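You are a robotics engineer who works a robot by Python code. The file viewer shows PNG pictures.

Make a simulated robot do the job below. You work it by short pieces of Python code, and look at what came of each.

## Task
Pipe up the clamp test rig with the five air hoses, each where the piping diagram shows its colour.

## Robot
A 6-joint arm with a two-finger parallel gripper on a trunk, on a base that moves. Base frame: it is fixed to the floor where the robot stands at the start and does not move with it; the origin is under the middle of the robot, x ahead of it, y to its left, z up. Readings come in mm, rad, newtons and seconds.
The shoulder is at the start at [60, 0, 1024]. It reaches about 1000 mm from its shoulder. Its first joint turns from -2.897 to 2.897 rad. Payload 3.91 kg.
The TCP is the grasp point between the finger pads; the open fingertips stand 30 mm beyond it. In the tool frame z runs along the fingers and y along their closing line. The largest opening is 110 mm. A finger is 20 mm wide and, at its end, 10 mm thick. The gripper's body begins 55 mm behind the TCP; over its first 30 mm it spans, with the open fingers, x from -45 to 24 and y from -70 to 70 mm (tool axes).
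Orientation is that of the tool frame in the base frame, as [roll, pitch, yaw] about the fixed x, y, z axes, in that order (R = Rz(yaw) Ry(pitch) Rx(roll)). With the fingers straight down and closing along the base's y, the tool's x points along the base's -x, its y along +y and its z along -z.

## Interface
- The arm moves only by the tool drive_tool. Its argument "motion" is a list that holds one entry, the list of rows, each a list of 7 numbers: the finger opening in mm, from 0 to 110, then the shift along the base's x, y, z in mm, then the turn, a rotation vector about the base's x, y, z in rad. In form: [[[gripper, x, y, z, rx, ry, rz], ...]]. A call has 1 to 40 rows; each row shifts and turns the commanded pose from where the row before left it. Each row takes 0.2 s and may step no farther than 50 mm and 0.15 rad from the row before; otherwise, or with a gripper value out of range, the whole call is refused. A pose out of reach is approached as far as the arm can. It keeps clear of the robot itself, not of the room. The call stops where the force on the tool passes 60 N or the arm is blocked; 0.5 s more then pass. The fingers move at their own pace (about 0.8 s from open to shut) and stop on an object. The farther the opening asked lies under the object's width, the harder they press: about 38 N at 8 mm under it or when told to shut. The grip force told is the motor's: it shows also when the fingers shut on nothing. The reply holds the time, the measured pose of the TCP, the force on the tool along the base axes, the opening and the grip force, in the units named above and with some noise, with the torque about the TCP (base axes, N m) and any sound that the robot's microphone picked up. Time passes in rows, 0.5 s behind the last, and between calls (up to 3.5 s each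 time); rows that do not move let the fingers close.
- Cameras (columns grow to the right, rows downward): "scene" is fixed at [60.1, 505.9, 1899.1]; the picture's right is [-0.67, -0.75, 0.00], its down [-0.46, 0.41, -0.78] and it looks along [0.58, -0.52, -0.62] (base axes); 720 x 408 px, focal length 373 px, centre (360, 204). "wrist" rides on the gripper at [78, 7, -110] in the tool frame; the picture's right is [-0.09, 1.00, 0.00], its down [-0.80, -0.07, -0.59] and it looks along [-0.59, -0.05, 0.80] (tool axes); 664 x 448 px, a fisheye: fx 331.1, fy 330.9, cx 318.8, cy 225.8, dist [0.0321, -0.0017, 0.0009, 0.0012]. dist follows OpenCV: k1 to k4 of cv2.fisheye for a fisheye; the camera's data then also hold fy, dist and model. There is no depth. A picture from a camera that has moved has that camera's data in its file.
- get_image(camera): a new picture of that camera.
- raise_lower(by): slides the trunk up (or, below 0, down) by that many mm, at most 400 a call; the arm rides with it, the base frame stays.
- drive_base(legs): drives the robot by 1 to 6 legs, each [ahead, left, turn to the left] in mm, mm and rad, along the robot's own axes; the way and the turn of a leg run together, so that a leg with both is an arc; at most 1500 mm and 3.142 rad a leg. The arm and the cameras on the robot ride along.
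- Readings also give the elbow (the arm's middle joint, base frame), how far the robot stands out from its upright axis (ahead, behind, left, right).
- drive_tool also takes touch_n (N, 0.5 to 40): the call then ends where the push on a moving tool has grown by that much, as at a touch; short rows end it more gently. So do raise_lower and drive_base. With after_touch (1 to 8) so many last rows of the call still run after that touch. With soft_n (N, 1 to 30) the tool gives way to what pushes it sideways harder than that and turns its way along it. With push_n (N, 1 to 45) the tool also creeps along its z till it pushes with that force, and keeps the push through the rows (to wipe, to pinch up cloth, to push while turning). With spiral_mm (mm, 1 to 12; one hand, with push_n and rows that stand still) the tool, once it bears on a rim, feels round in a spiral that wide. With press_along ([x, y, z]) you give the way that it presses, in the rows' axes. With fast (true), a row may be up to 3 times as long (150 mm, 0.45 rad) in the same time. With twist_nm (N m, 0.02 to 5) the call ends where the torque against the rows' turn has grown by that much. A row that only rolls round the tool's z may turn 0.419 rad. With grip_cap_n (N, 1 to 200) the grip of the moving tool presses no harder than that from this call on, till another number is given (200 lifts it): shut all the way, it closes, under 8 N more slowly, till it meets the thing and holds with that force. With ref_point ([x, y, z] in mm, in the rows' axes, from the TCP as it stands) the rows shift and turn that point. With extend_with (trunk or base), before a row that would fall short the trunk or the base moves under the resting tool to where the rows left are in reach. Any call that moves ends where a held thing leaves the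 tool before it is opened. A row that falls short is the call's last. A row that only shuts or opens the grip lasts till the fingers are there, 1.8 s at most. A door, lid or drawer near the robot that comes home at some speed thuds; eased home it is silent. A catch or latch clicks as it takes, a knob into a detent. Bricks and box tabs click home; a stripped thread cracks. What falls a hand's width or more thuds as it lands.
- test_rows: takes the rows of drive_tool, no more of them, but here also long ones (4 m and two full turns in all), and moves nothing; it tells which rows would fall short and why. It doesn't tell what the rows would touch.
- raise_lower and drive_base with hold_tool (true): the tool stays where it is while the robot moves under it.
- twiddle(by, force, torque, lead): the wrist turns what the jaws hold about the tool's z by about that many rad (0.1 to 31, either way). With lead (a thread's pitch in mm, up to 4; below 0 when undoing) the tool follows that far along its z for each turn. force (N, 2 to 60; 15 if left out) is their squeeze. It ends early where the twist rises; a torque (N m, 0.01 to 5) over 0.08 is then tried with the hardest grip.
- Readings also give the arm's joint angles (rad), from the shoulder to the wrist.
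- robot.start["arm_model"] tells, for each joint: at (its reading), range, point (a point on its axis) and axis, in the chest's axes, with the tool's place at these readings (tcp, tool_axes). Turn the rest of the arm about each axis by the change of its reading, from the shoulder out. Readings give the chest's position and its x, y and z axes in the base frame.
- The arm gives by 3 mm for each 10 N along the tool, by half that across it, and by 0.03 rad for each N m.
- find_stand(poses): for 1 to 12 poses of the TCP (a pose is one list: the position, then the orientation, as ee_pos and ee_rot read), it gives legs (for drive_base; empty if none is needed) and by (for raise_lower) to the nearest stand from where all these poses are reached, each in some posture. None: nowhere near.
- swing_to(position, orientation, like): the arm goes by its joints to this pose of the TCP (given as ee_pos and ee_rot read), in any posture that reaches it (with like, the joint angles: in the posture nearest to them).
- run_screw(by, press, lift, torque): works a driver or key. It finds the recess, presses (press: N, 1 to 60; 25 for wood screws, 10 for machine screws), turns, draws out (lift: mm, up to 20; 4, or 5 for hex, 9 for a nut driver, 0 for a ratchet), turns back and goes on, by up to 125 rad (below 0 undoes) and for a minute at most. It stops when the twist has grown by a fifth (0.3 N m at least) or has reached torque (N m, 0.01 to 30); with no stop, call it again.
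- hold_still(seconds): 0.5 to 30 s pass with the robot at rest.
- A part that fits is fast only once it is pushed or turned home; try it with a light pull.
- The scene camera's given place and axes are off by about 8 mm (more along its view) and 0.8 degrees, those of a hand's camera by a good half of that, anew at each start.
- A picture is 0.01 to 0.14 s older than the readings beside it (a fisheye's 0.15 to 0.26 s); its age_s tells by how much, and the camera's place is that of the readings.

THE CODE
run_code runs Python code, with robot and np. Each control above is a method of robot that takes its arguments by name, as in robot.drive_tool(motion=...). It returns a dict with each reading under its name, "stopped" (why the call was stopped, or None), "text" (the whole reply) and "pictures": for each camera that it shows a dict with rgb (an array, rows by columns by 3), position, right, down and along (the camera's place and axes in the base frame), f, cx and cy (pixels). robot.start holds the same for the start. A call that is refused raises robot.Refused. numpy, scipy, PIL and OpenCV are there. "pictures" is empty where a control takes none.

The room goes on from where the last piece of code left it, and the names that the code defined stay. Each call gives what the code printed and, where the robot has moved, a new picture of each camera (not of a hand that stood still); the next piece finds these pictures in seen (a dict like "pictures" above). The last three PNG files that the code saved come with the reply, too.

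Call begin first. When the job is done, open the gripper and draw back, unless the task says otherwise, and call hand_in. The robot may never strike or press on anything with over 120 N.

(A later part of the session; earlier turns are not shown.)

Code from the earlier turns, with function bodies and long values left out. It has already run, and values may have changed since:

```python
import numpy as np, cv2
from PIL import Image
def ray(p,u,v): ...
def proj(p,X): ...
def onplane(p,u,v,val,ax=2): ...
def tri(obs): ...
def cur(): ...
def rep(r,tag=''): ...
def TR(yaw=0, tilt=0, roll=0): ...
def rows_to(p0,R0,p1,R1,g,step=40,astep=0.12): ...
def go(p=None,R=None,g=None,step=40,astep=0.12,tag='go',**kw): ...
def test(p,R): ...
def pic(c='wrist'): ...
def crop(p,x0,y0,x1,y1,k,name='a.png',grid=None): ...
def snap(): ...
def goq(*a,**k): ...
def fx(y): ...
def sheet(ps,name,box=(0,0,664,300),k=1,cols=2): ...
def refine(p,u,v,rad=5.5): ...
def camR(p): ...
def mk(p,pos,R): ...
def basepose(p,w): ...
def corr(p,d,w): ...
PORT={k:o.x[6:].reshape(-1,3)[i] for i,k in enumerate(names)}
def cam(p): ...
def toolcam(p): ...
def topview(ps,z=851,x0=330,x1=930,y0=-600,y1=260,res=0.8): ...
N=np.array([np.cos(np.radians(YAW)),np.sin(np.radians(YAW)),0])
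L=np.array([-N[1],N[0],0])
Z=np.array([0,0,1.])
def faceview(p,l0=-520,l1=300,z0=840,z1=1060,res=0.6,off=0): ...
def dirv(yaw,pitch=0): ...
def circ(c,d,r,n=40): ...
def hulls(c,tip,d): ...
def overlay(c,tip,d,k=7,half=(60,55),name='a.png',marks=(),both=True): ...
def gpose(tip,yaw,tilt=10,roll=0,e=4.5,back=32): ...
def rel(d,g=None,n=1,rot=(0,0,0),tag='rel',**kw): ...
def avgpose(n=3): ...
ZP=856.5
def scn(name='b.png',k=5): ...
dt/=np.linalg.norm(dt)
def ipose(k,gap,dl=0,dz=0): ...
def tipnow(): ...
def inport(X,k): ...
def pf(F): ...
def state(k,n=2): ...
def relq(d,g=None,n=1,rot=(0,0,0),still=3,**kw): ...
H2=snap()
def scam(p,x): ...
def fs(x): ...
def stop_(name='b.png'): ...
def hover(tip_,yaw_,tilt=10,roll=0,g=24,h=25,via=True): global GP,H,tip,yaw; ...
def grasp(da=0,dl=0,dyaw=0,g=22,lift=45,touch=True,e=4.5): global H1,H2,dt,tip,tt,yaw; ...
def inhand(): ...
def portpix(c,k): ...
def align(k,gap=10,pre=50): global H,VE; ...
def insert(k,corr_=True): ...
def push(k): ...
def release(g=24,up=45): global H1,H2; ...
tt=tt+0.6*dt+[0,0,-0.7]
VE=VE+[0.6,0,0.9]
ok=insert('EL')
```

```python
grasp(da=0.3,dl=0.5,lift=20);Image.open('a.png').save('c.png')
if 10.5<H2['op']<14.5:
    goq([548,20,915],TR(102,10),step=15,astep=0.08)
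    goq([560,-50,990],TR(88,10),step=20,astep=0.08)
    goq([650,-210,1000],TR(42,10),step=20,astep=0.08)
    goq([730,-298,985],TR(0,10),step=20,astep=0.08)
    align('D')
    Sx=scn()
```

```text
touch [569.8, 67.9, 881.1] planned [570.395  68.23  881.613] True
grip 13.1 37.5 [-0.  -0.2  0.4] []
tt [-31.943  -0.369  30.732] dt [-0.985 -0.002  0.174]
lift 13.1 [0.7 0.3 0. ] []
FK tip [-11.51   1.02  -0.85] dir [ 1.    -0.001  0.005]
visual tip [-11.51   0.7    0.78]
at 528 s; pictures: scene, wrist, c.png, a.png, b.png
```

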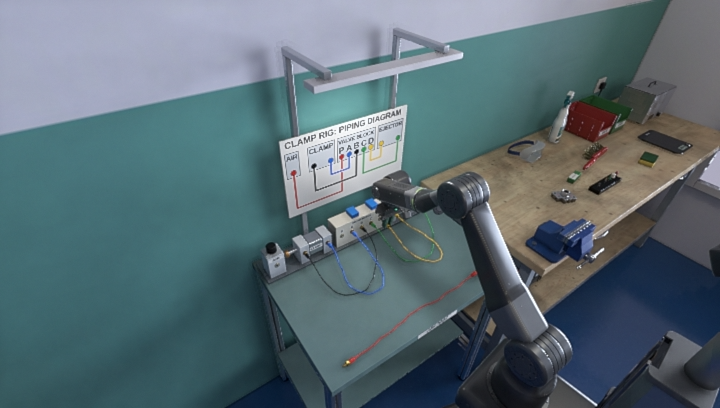

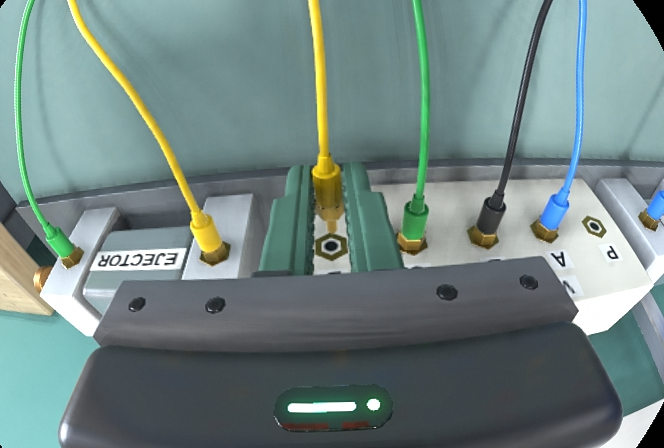

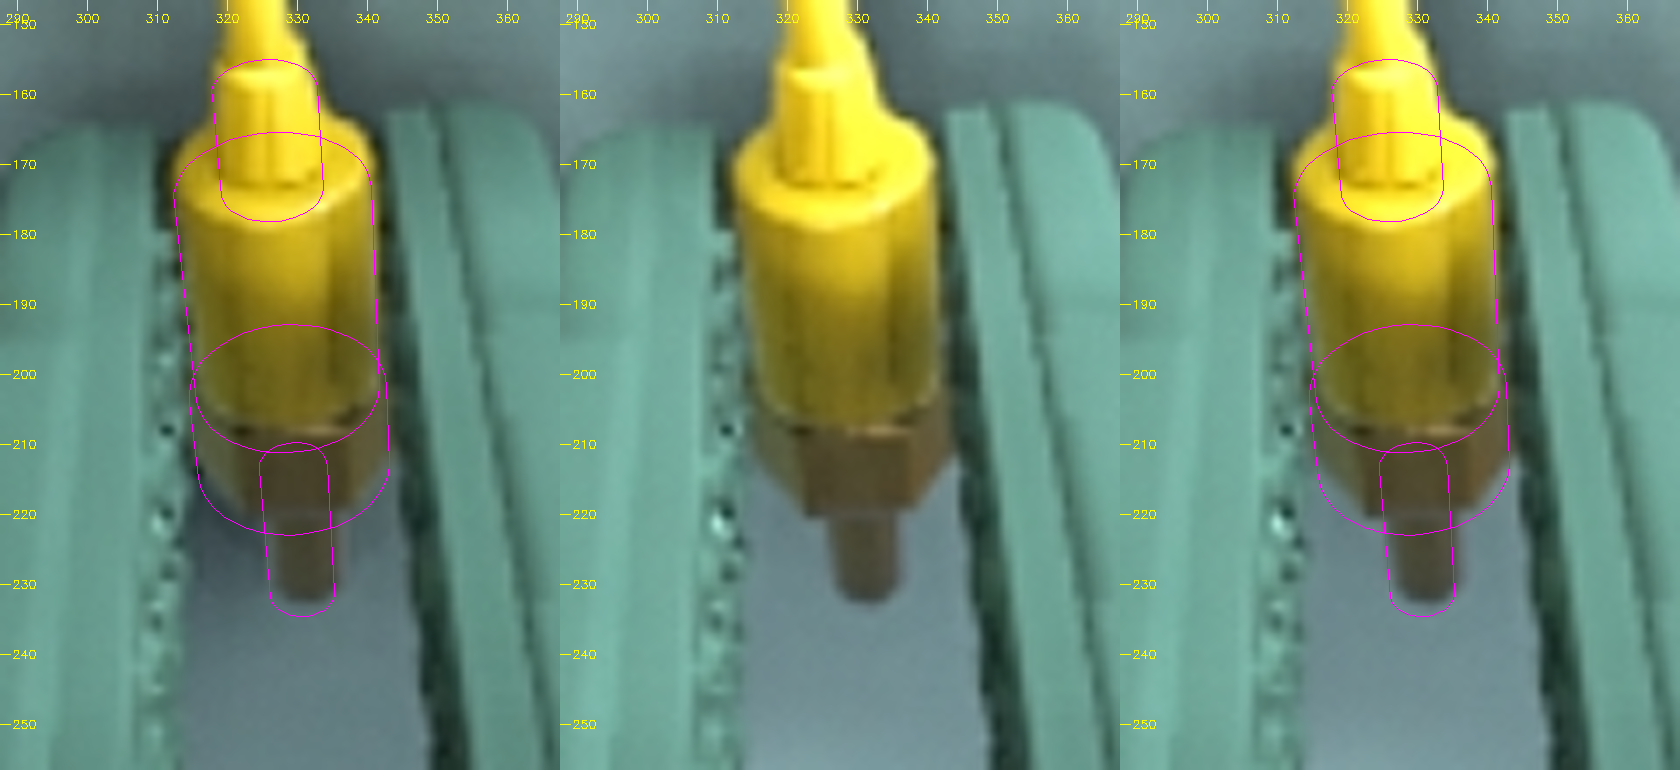

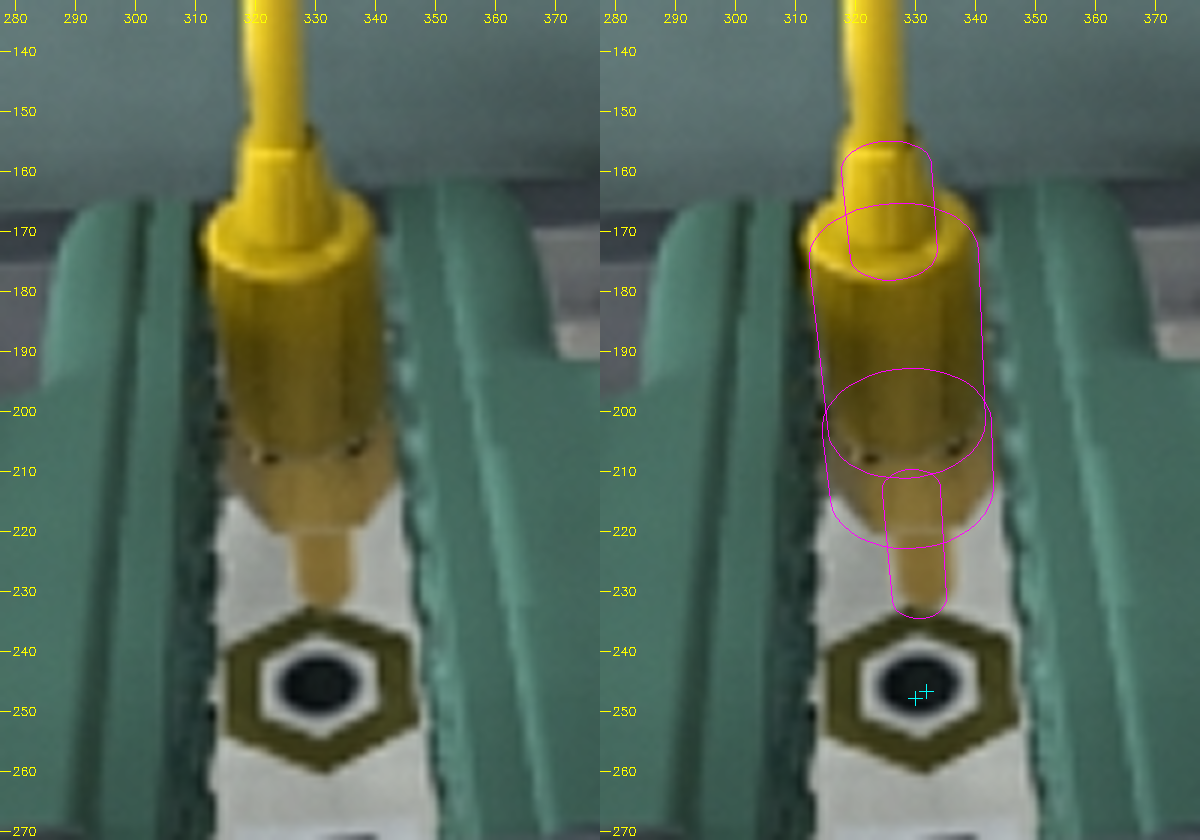

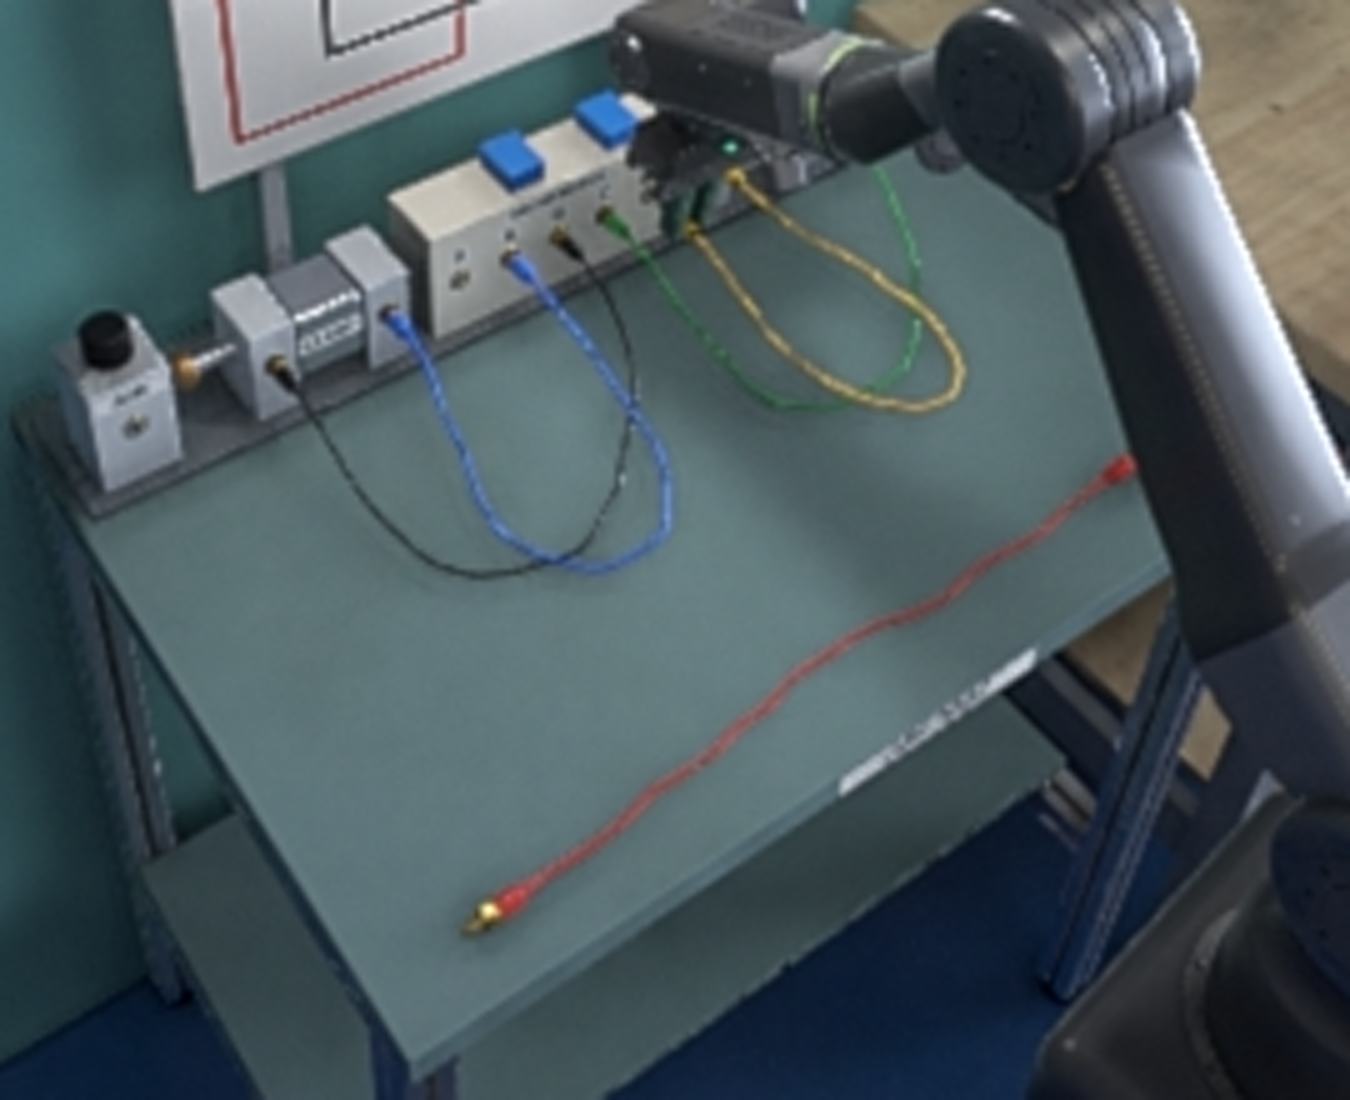

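```python
tt=tt-0.8*dt+[0,0.45,0.3];VE=np.array([-12.3,1.15,-0.1])
ok=insert('D');print(ok)
if ok:
    release();Image.open('a.png').save('c.png')
    goq([745,-305,1030],None)
    goq([580,-40,1030],TR(50,10))
    hover((488.8,173.5),86)
```

```text
pre [-1.84  0.35 -0.45] [ 0.1  0.5 -0. ] []
touch [ 6.42 -0.47  0.25] [-0.1 -1.4 -0.1]
 push [ 6.72 -0.44  0.25] [-3.6 -1.9  2.1] 13.1 []
 push [7.   0.15 0.43] [-5.  -0.9  0.8] 13.1 []
 push [ 9.21 -0.19  0.81] [-3.5 -0.7  1. ] 13.1 []
 push [ 9.62 -0.24  0.71] [-6.  -0.7  2.7] 13.1 []
 push [10.33 -0.21 -0.14] [-8.1  0.5  1.7] 13.1 []
 push [10.82 -0.21 -0.14] [-9.7 -0.5  1.9] 13.1 []
 push [12.01  0.37 -0.19] [-13.    0.6   1.6] 13.1 []
 push [14.25  1.8  -2.45] [-10.2   0.2   1.1] 13.1 ['heard: snap']
 push [15.64  0.37 -1.25] [-9.9  0.1  1.1] 13.1 []
 push [15.66  0.28 -1.25] [-12.   -0.    1.5] 13.1 []
 push [15.73  0.3  -1.23] [-18.    0.8   2. ] 13.1 []
 ease [15.76  0.42 -0.99] [-2.4 -0.4  0.5]
 pull [15.79  0.35 -0.95] [ 0.3 -1.1 -0.2] []
 pull [15.71  0.42 -0.77] [ 4.1 -0.4 -0.1] []
 home [15.74  0.3  -1.1 ] [-16.4   0.6   1.4] []
 rest [15.77  0.37 -0.93] [-4.1  0.4 -0.1]
True
open [-0.   0.  -0.3] 24.5 []
up [ 0.   0.1 -0.2] []
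[485.5, 134.5, 906.3] [-0.764, 0.635, 0.0, 1.688, 0.195, 0.691, -0.88]
at 565 s; pictures: scene, wrist, c.png, a.png
```

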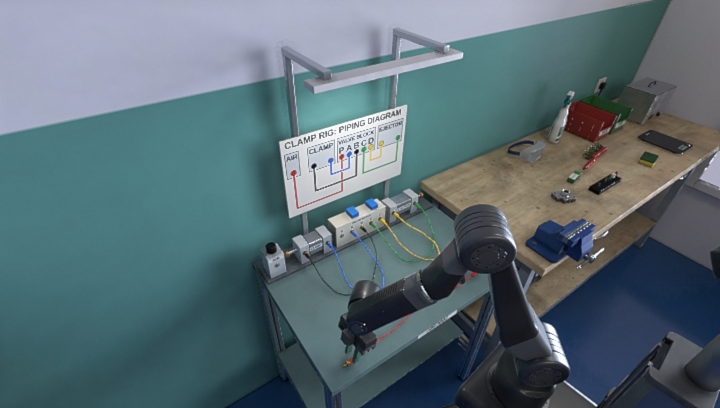

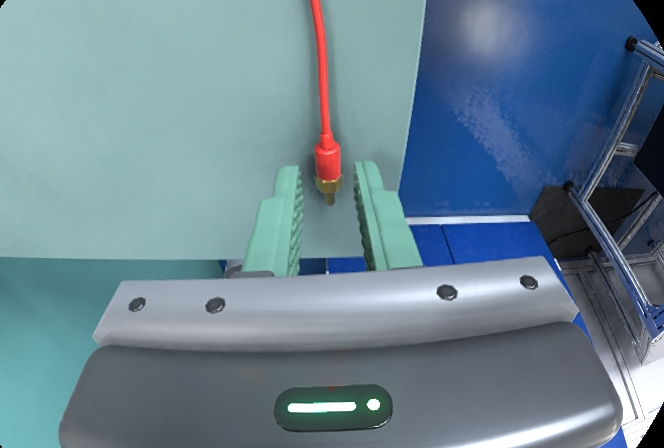

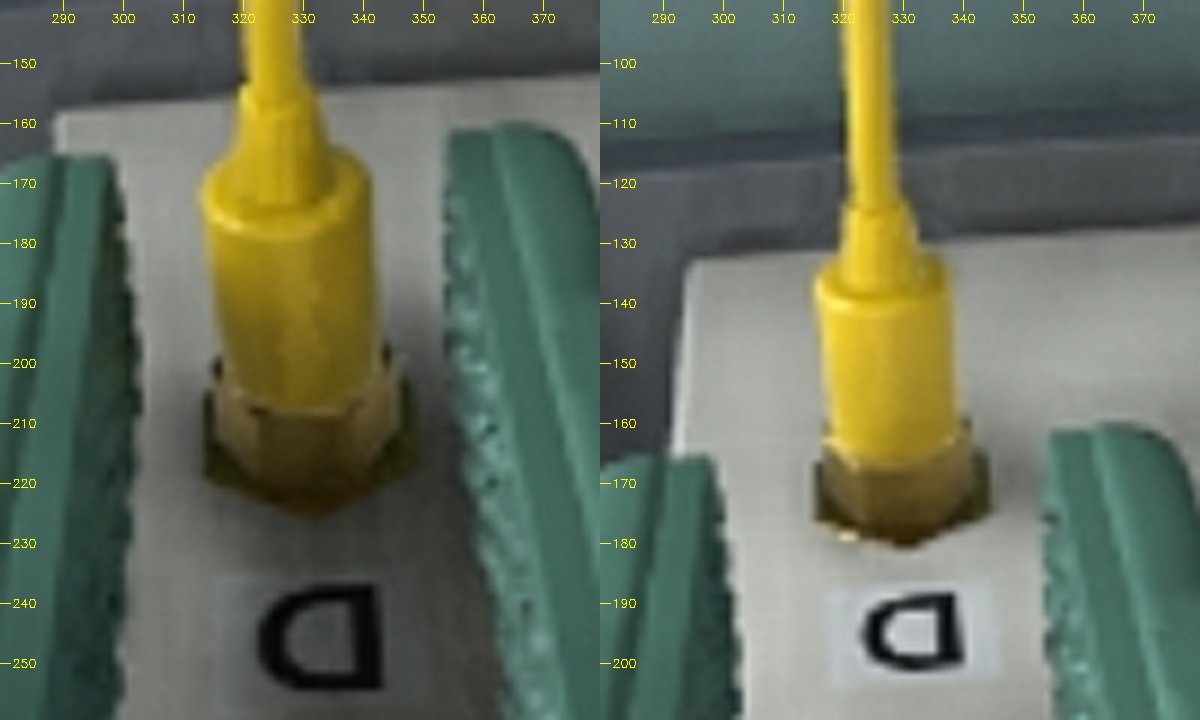

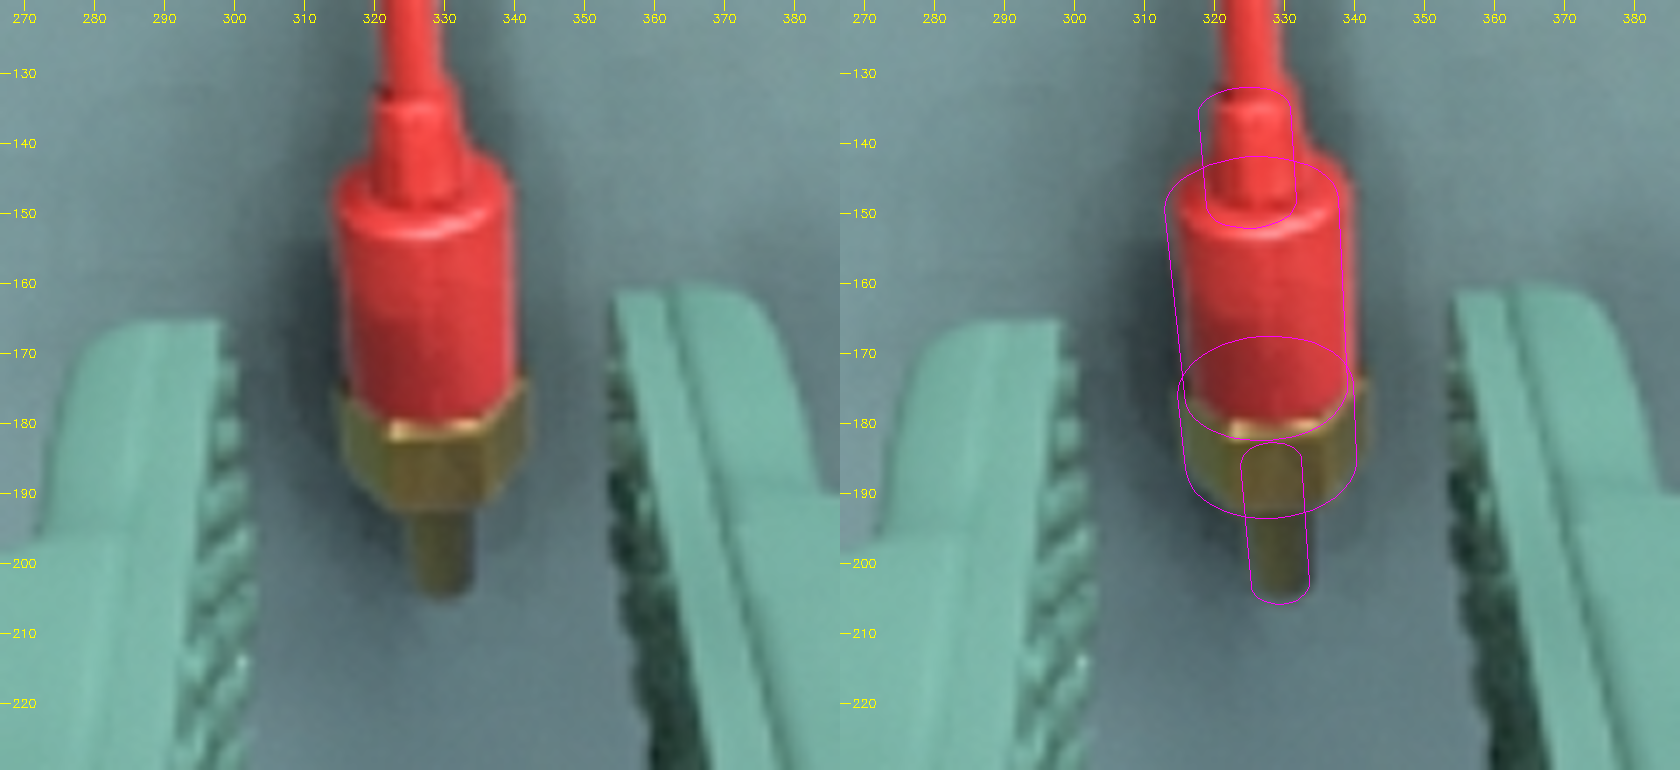

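```python
grasp(da=0,dl=0.9);Image.open('a.png').save('c.png')
if 10.5<H2['op']<14.5:
    goq([560,150,975],TR(70,10),step=20,astep=0.08)
    goq([690,160,985],TR(35,10),step=20,astep=0.08)
    goq([780,142,970],TR(2,10),step=20,astep=0.08)
    align('AIR')
    Sx=scn()
```

```text
touch [485.2, 136.4, 881.8] planned [485.361 137.223 881.613] True
grip 13.3 38.0 [-0.1  0.  -0. ] []
tt [-32.767   1.209  30.025] dt [-0.985 -0.001  0.173]
lift 13.3 [0.6 0.4 0.3] []
FK tip [-10.2   -1.17   0.84] dir [ 1.     0.    -0.002]
at 587 s; pictures: scene, wrist, c.png, a.png, b.png
```

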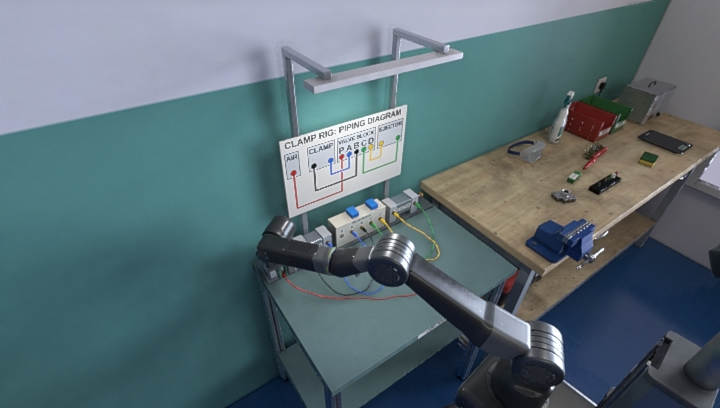

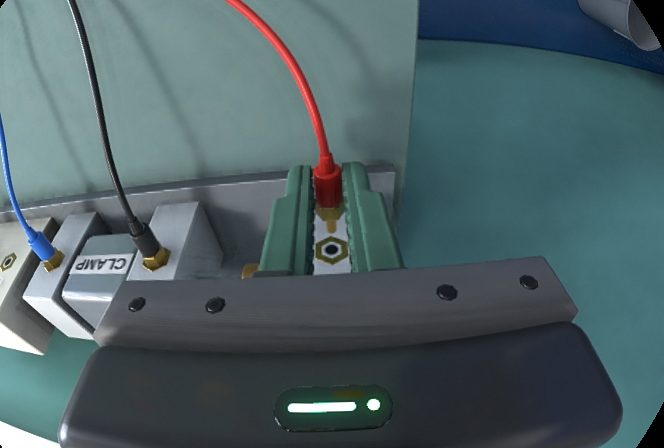

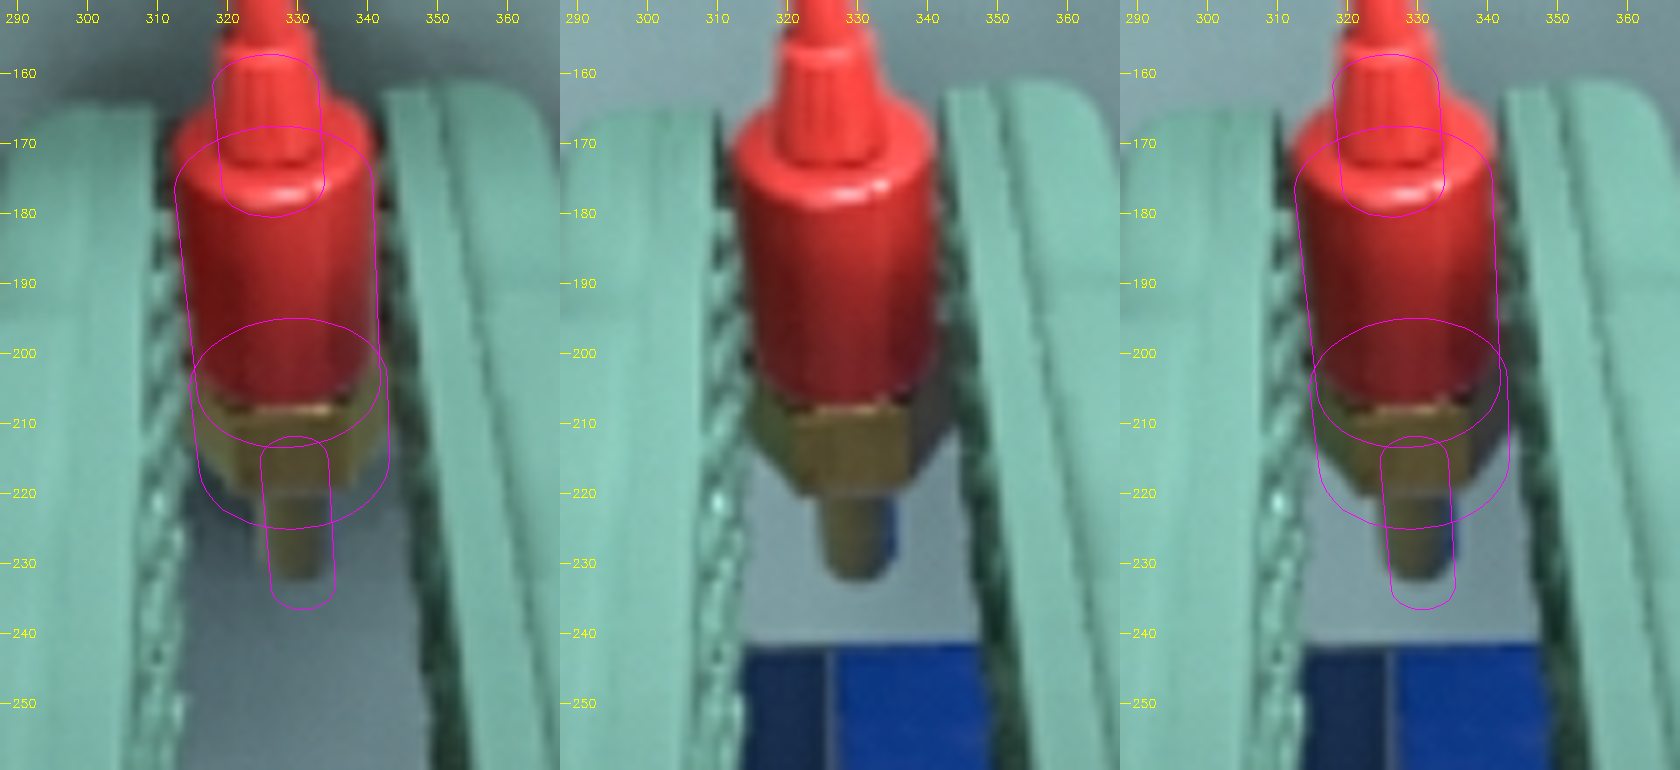

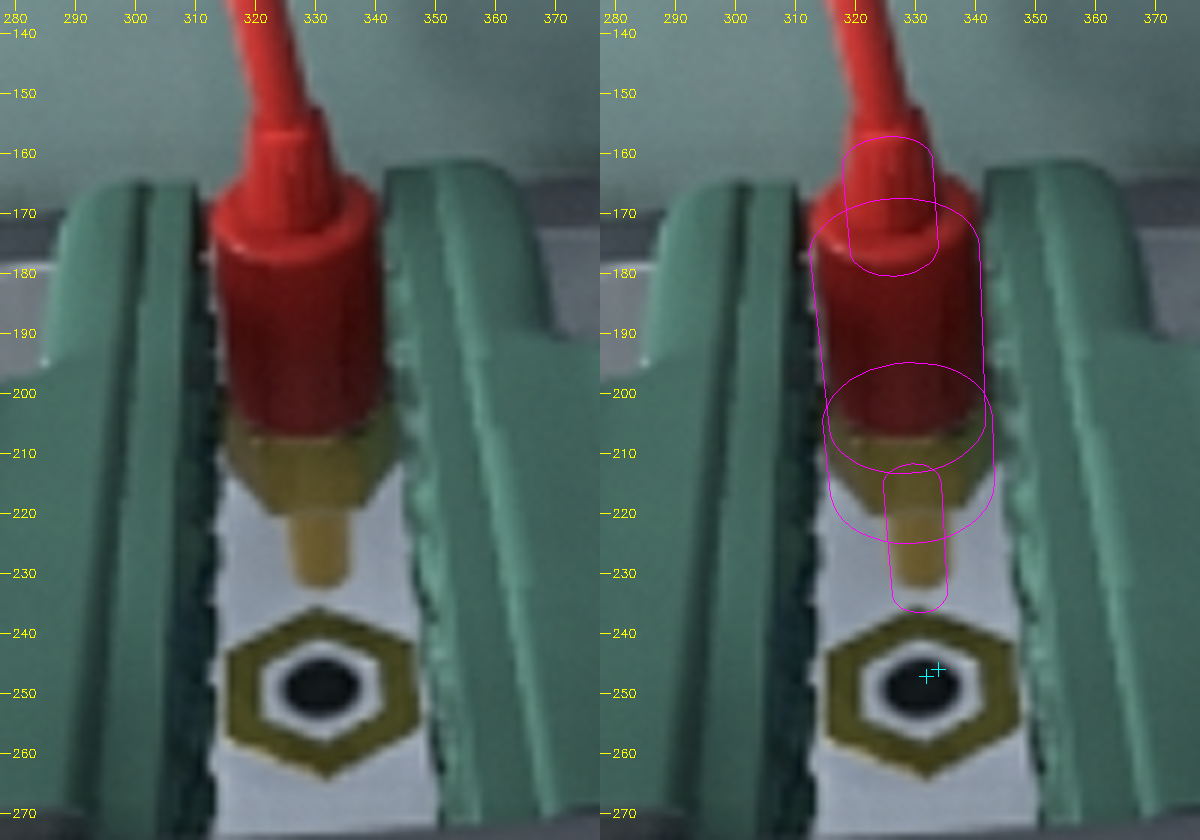

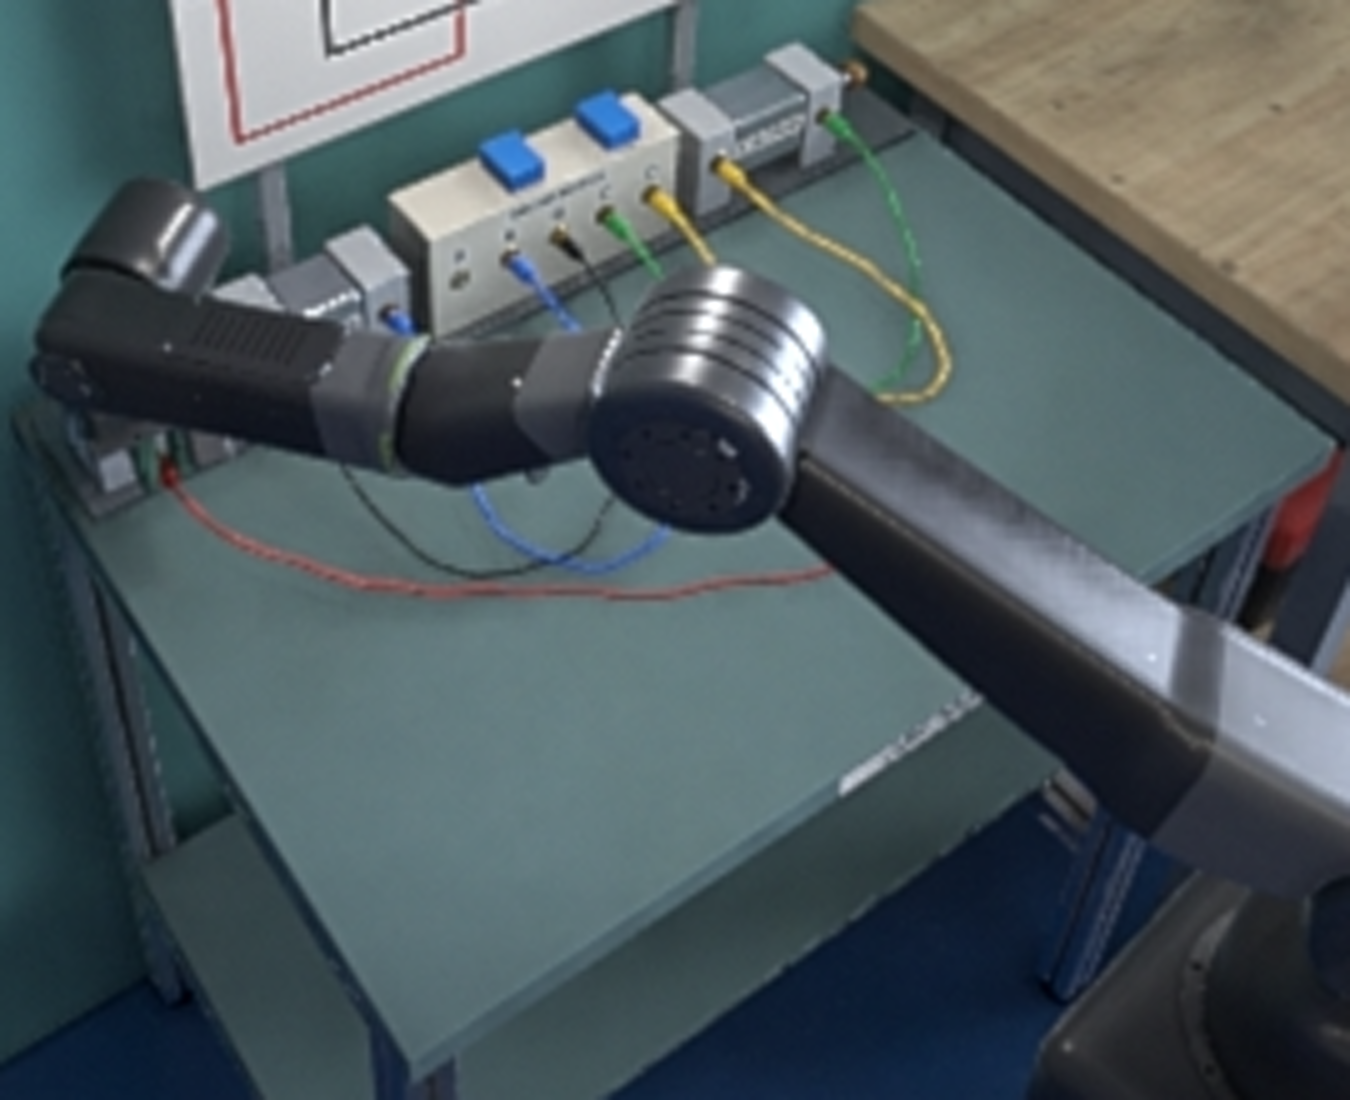

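```python
tt=np.array([-30.9,-0.55,31.0])
def portpix(c,k):
    u,v=proj(c,PORT[k])
    g=cv2.GaussianBlur(c['rgb'].astype(np.float32)[...,:2].mean(2),(0,0),2)
    x0,y0=int(u)-5,int(v)-5;w=g[y0:y0+11,x0:x0+11];iy,ix=np.unravel_index(w.argmin(),w.shape)
    return refine(c,x0+ix,y0+iy,rad=7.5)
PORT['AIR']=870.1*N+236.5*L+911.6*Z
align('AIR',gap=9,pre=0)
```

```text
FK tip [-8.87  1.24 -0.15] dir [ 1.     0.    -0.002]
visual tip [-8.87  1.53 -1.34]
at 590 s; pictures: scene, wrist, a.png
```

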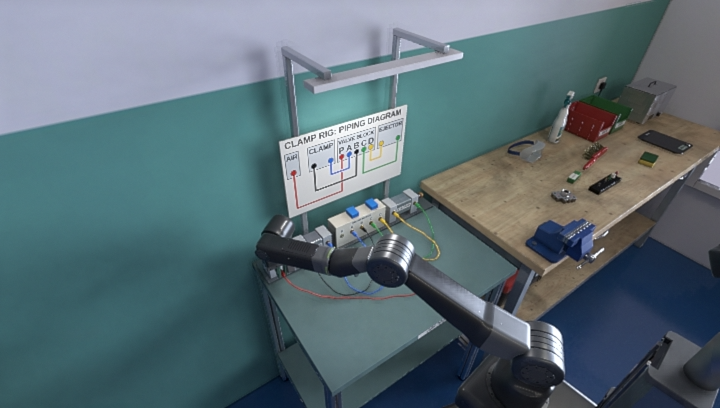

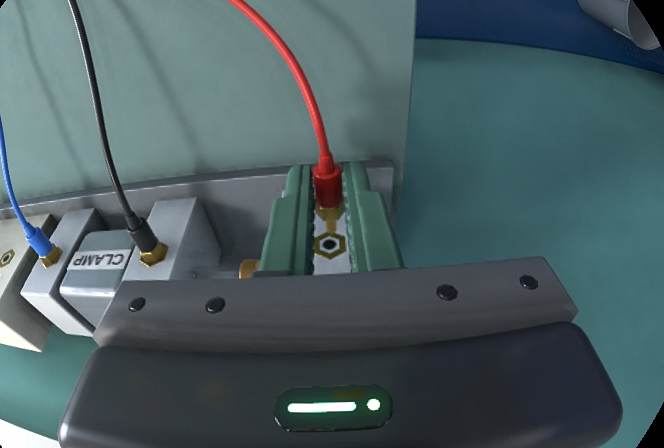

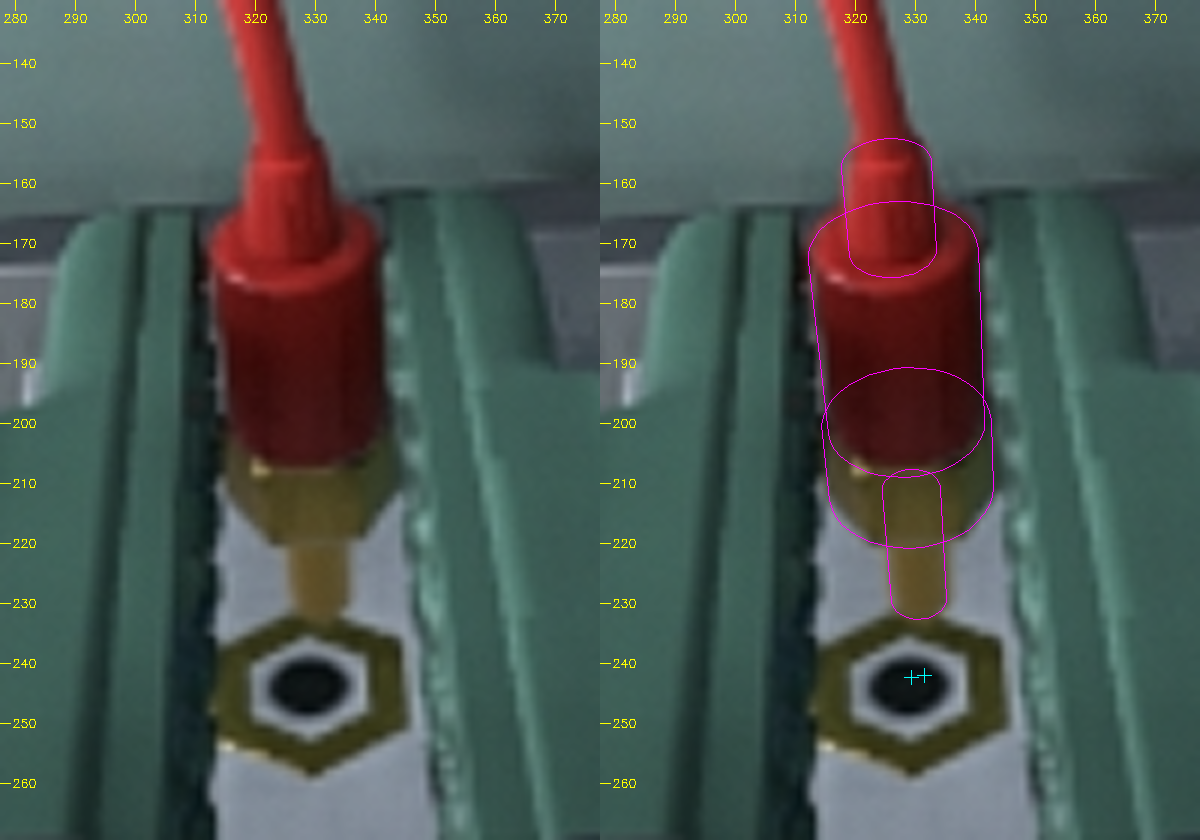

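```python
VE=np.array([-8.9,1.55,-0.8])
ok=insert('AIR');print(ok)
if ok:
    release()
    goq([780,130,1030],None)
    goq([600,-100,1030],TR(-55,5),g=90)
    goq([540,-190,990],TR(-112,0),g=90)
    H=snap();c=cam(H)
    Image.fromarray(topview(c,z=ZP,x0=410,x1=630,y0=-360,y1=-100,res=0.2)).save('b.png')
```

```text
pre [-4.07 -0.08 -0.65] [ 0.1 -0.1 -0. ] []
touch [ 8.43 -0.89  0.18] [-1.4 -0.6  0.3]
 push [ 8.46 -1.    0.14] [-3.7 -0.5  0.1] 13.4 []
 push [ 8.78  0.15 -0.49] [-3.  -0.2 -0.1] 13.4 []
 push [10.18 -0.05 -0.33] [-3.7 -0.6  0.1] 13.4 []
 push [ 9.66 -1.21  0.2 ] [-6.7 -0.9  0.2] 13.3 []
 push [10.79  0.69 -0.3 ] [-9.4 -0.5  0.9] 13.4 []
 push [12.41  1.23 -0.15] [-11.8  -1.    0.7] 13.3 []
 push [13.76 -0.55 -0.01] [-9.9  0.6  0.6] 13.3 []
 push [14.88 -0.33 -1.67] [-9.7  0.9  1.7] 13.3 ['heard: snap']
 push [15.22 -0.43 -1.78] [-11.5   1.1   1.1] 13.3 []
 push [15.9  -0.03 -1.79] [-15.9   0.6   2.4] 13.3 []
 push [15.96 -0.01 -1.76] [-19.3  -1.    0.7] 13.3 []
 ease [15.92 -0.4  -1.5 ] [-2.8  2.4  0.1]
 pull [15.94 -0.25 -1.42] [0.1 1.5 0. ] []
 pull [15.89 -0.33 -1.35] [2.8 1.5 0.2] []
 pull [15.53  0.61 -0.83] [7.1 2.  0.2] []
 home [16.05 -0.7  -0.28] [-14.2  -0.4   3.4] []
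 rest [15.97 -1.04 -0.19] [-1.6  1.9  1.2]
True
open [-0.1  0.2 -0.1] 24.3 []
up [-0.1 -0.2 -0.2] []
at 625 s; pictures: scene, wrist, a.png, b.png
```

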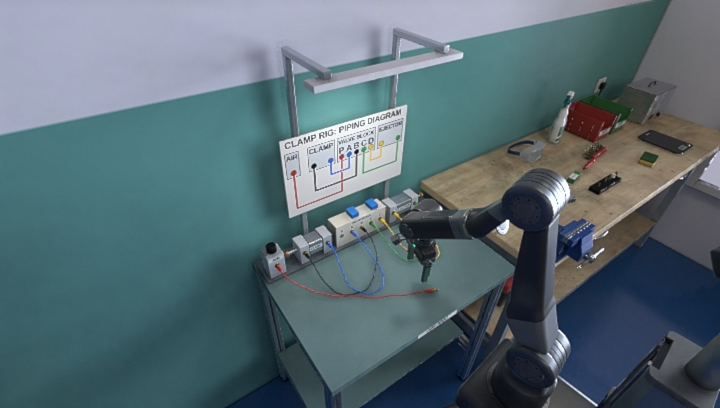

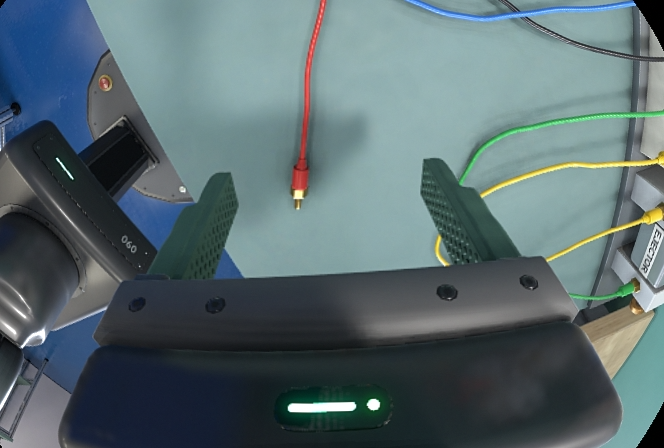

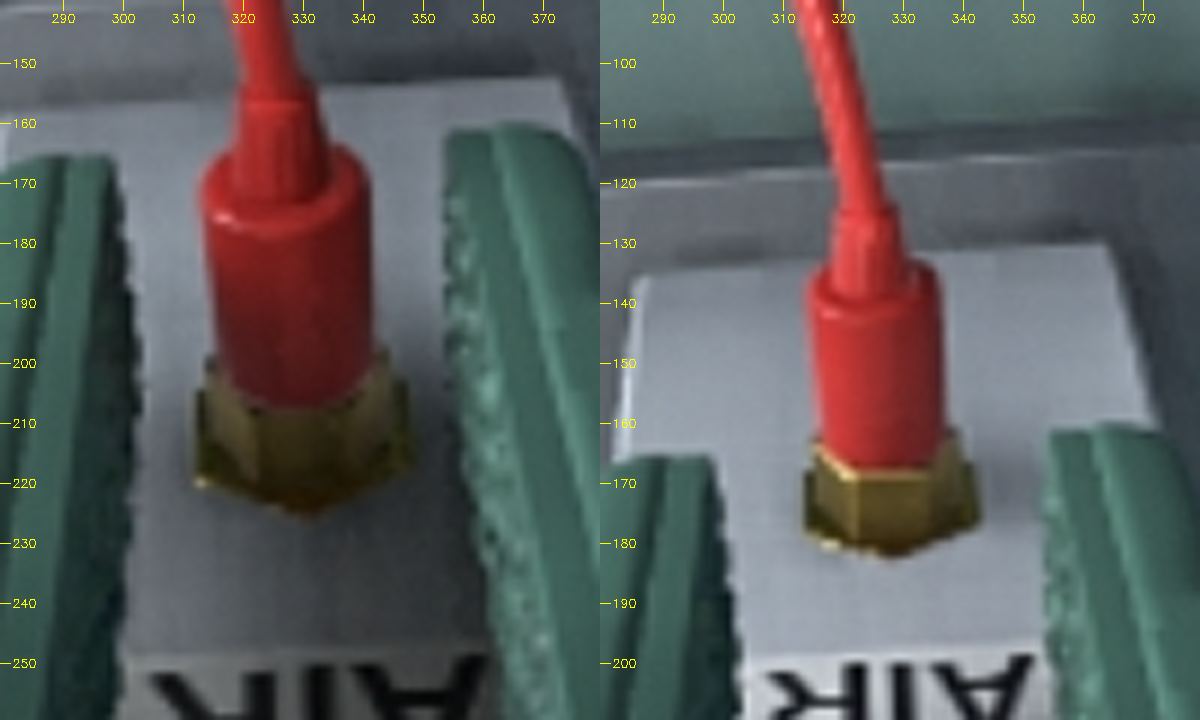

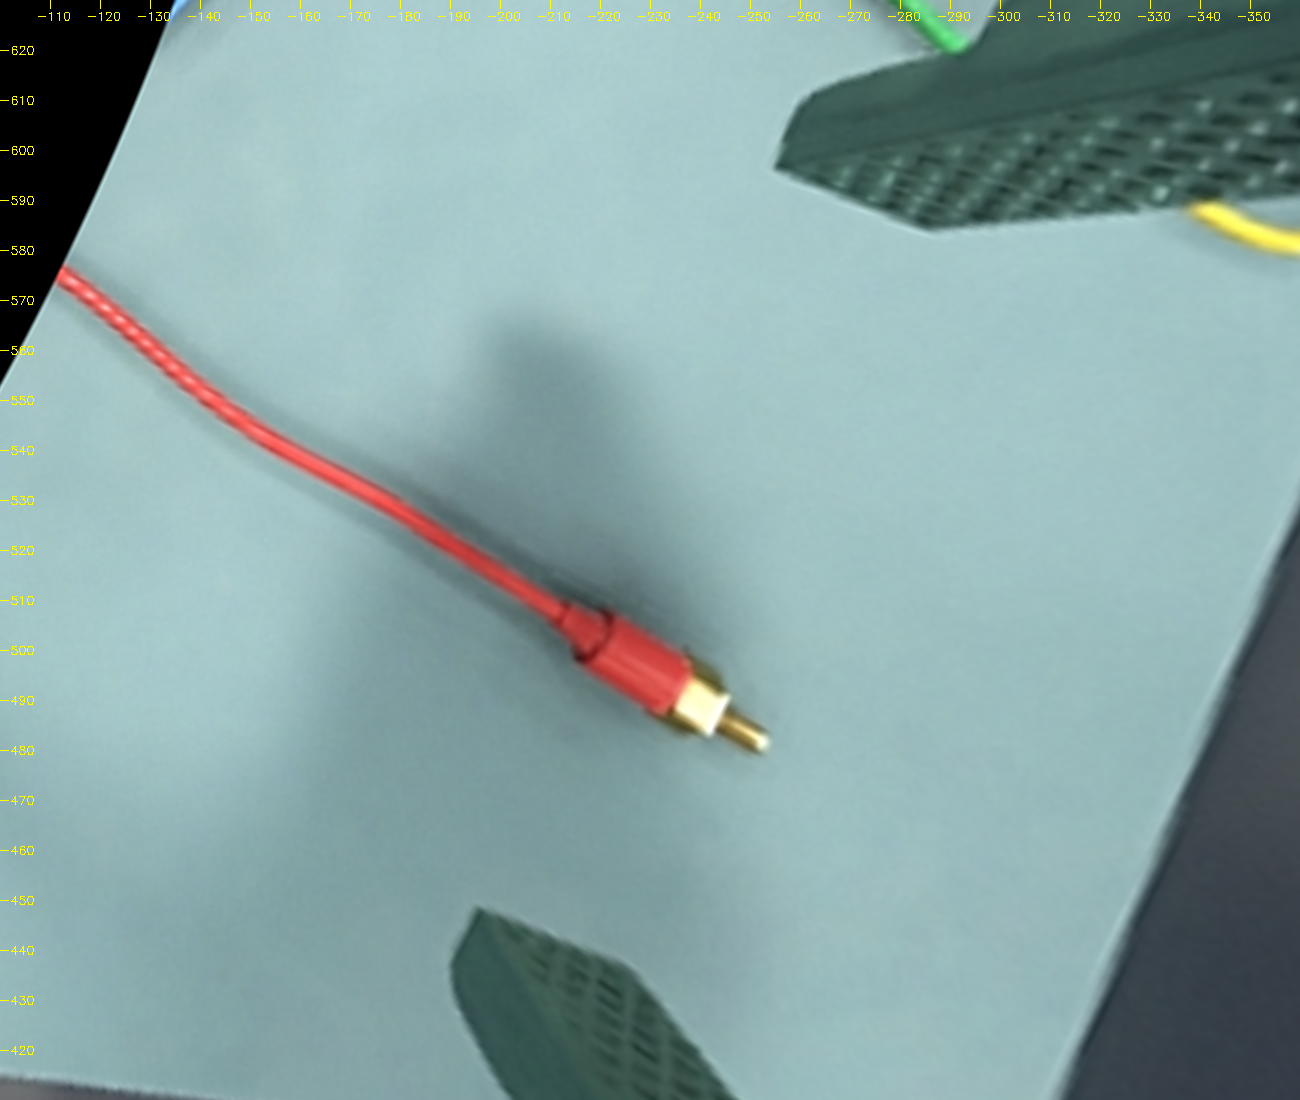

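```python
hover((481.3,-252.8),-122.7)
Sx=scn()
```

```text
[502.0, -218.9, 905.2] [-0.087, 0.578, 0.0, 1.881, -0.188, 0.796, 2.368]
at 630 s; pictures: scene, wrist, a.png, b.png
```

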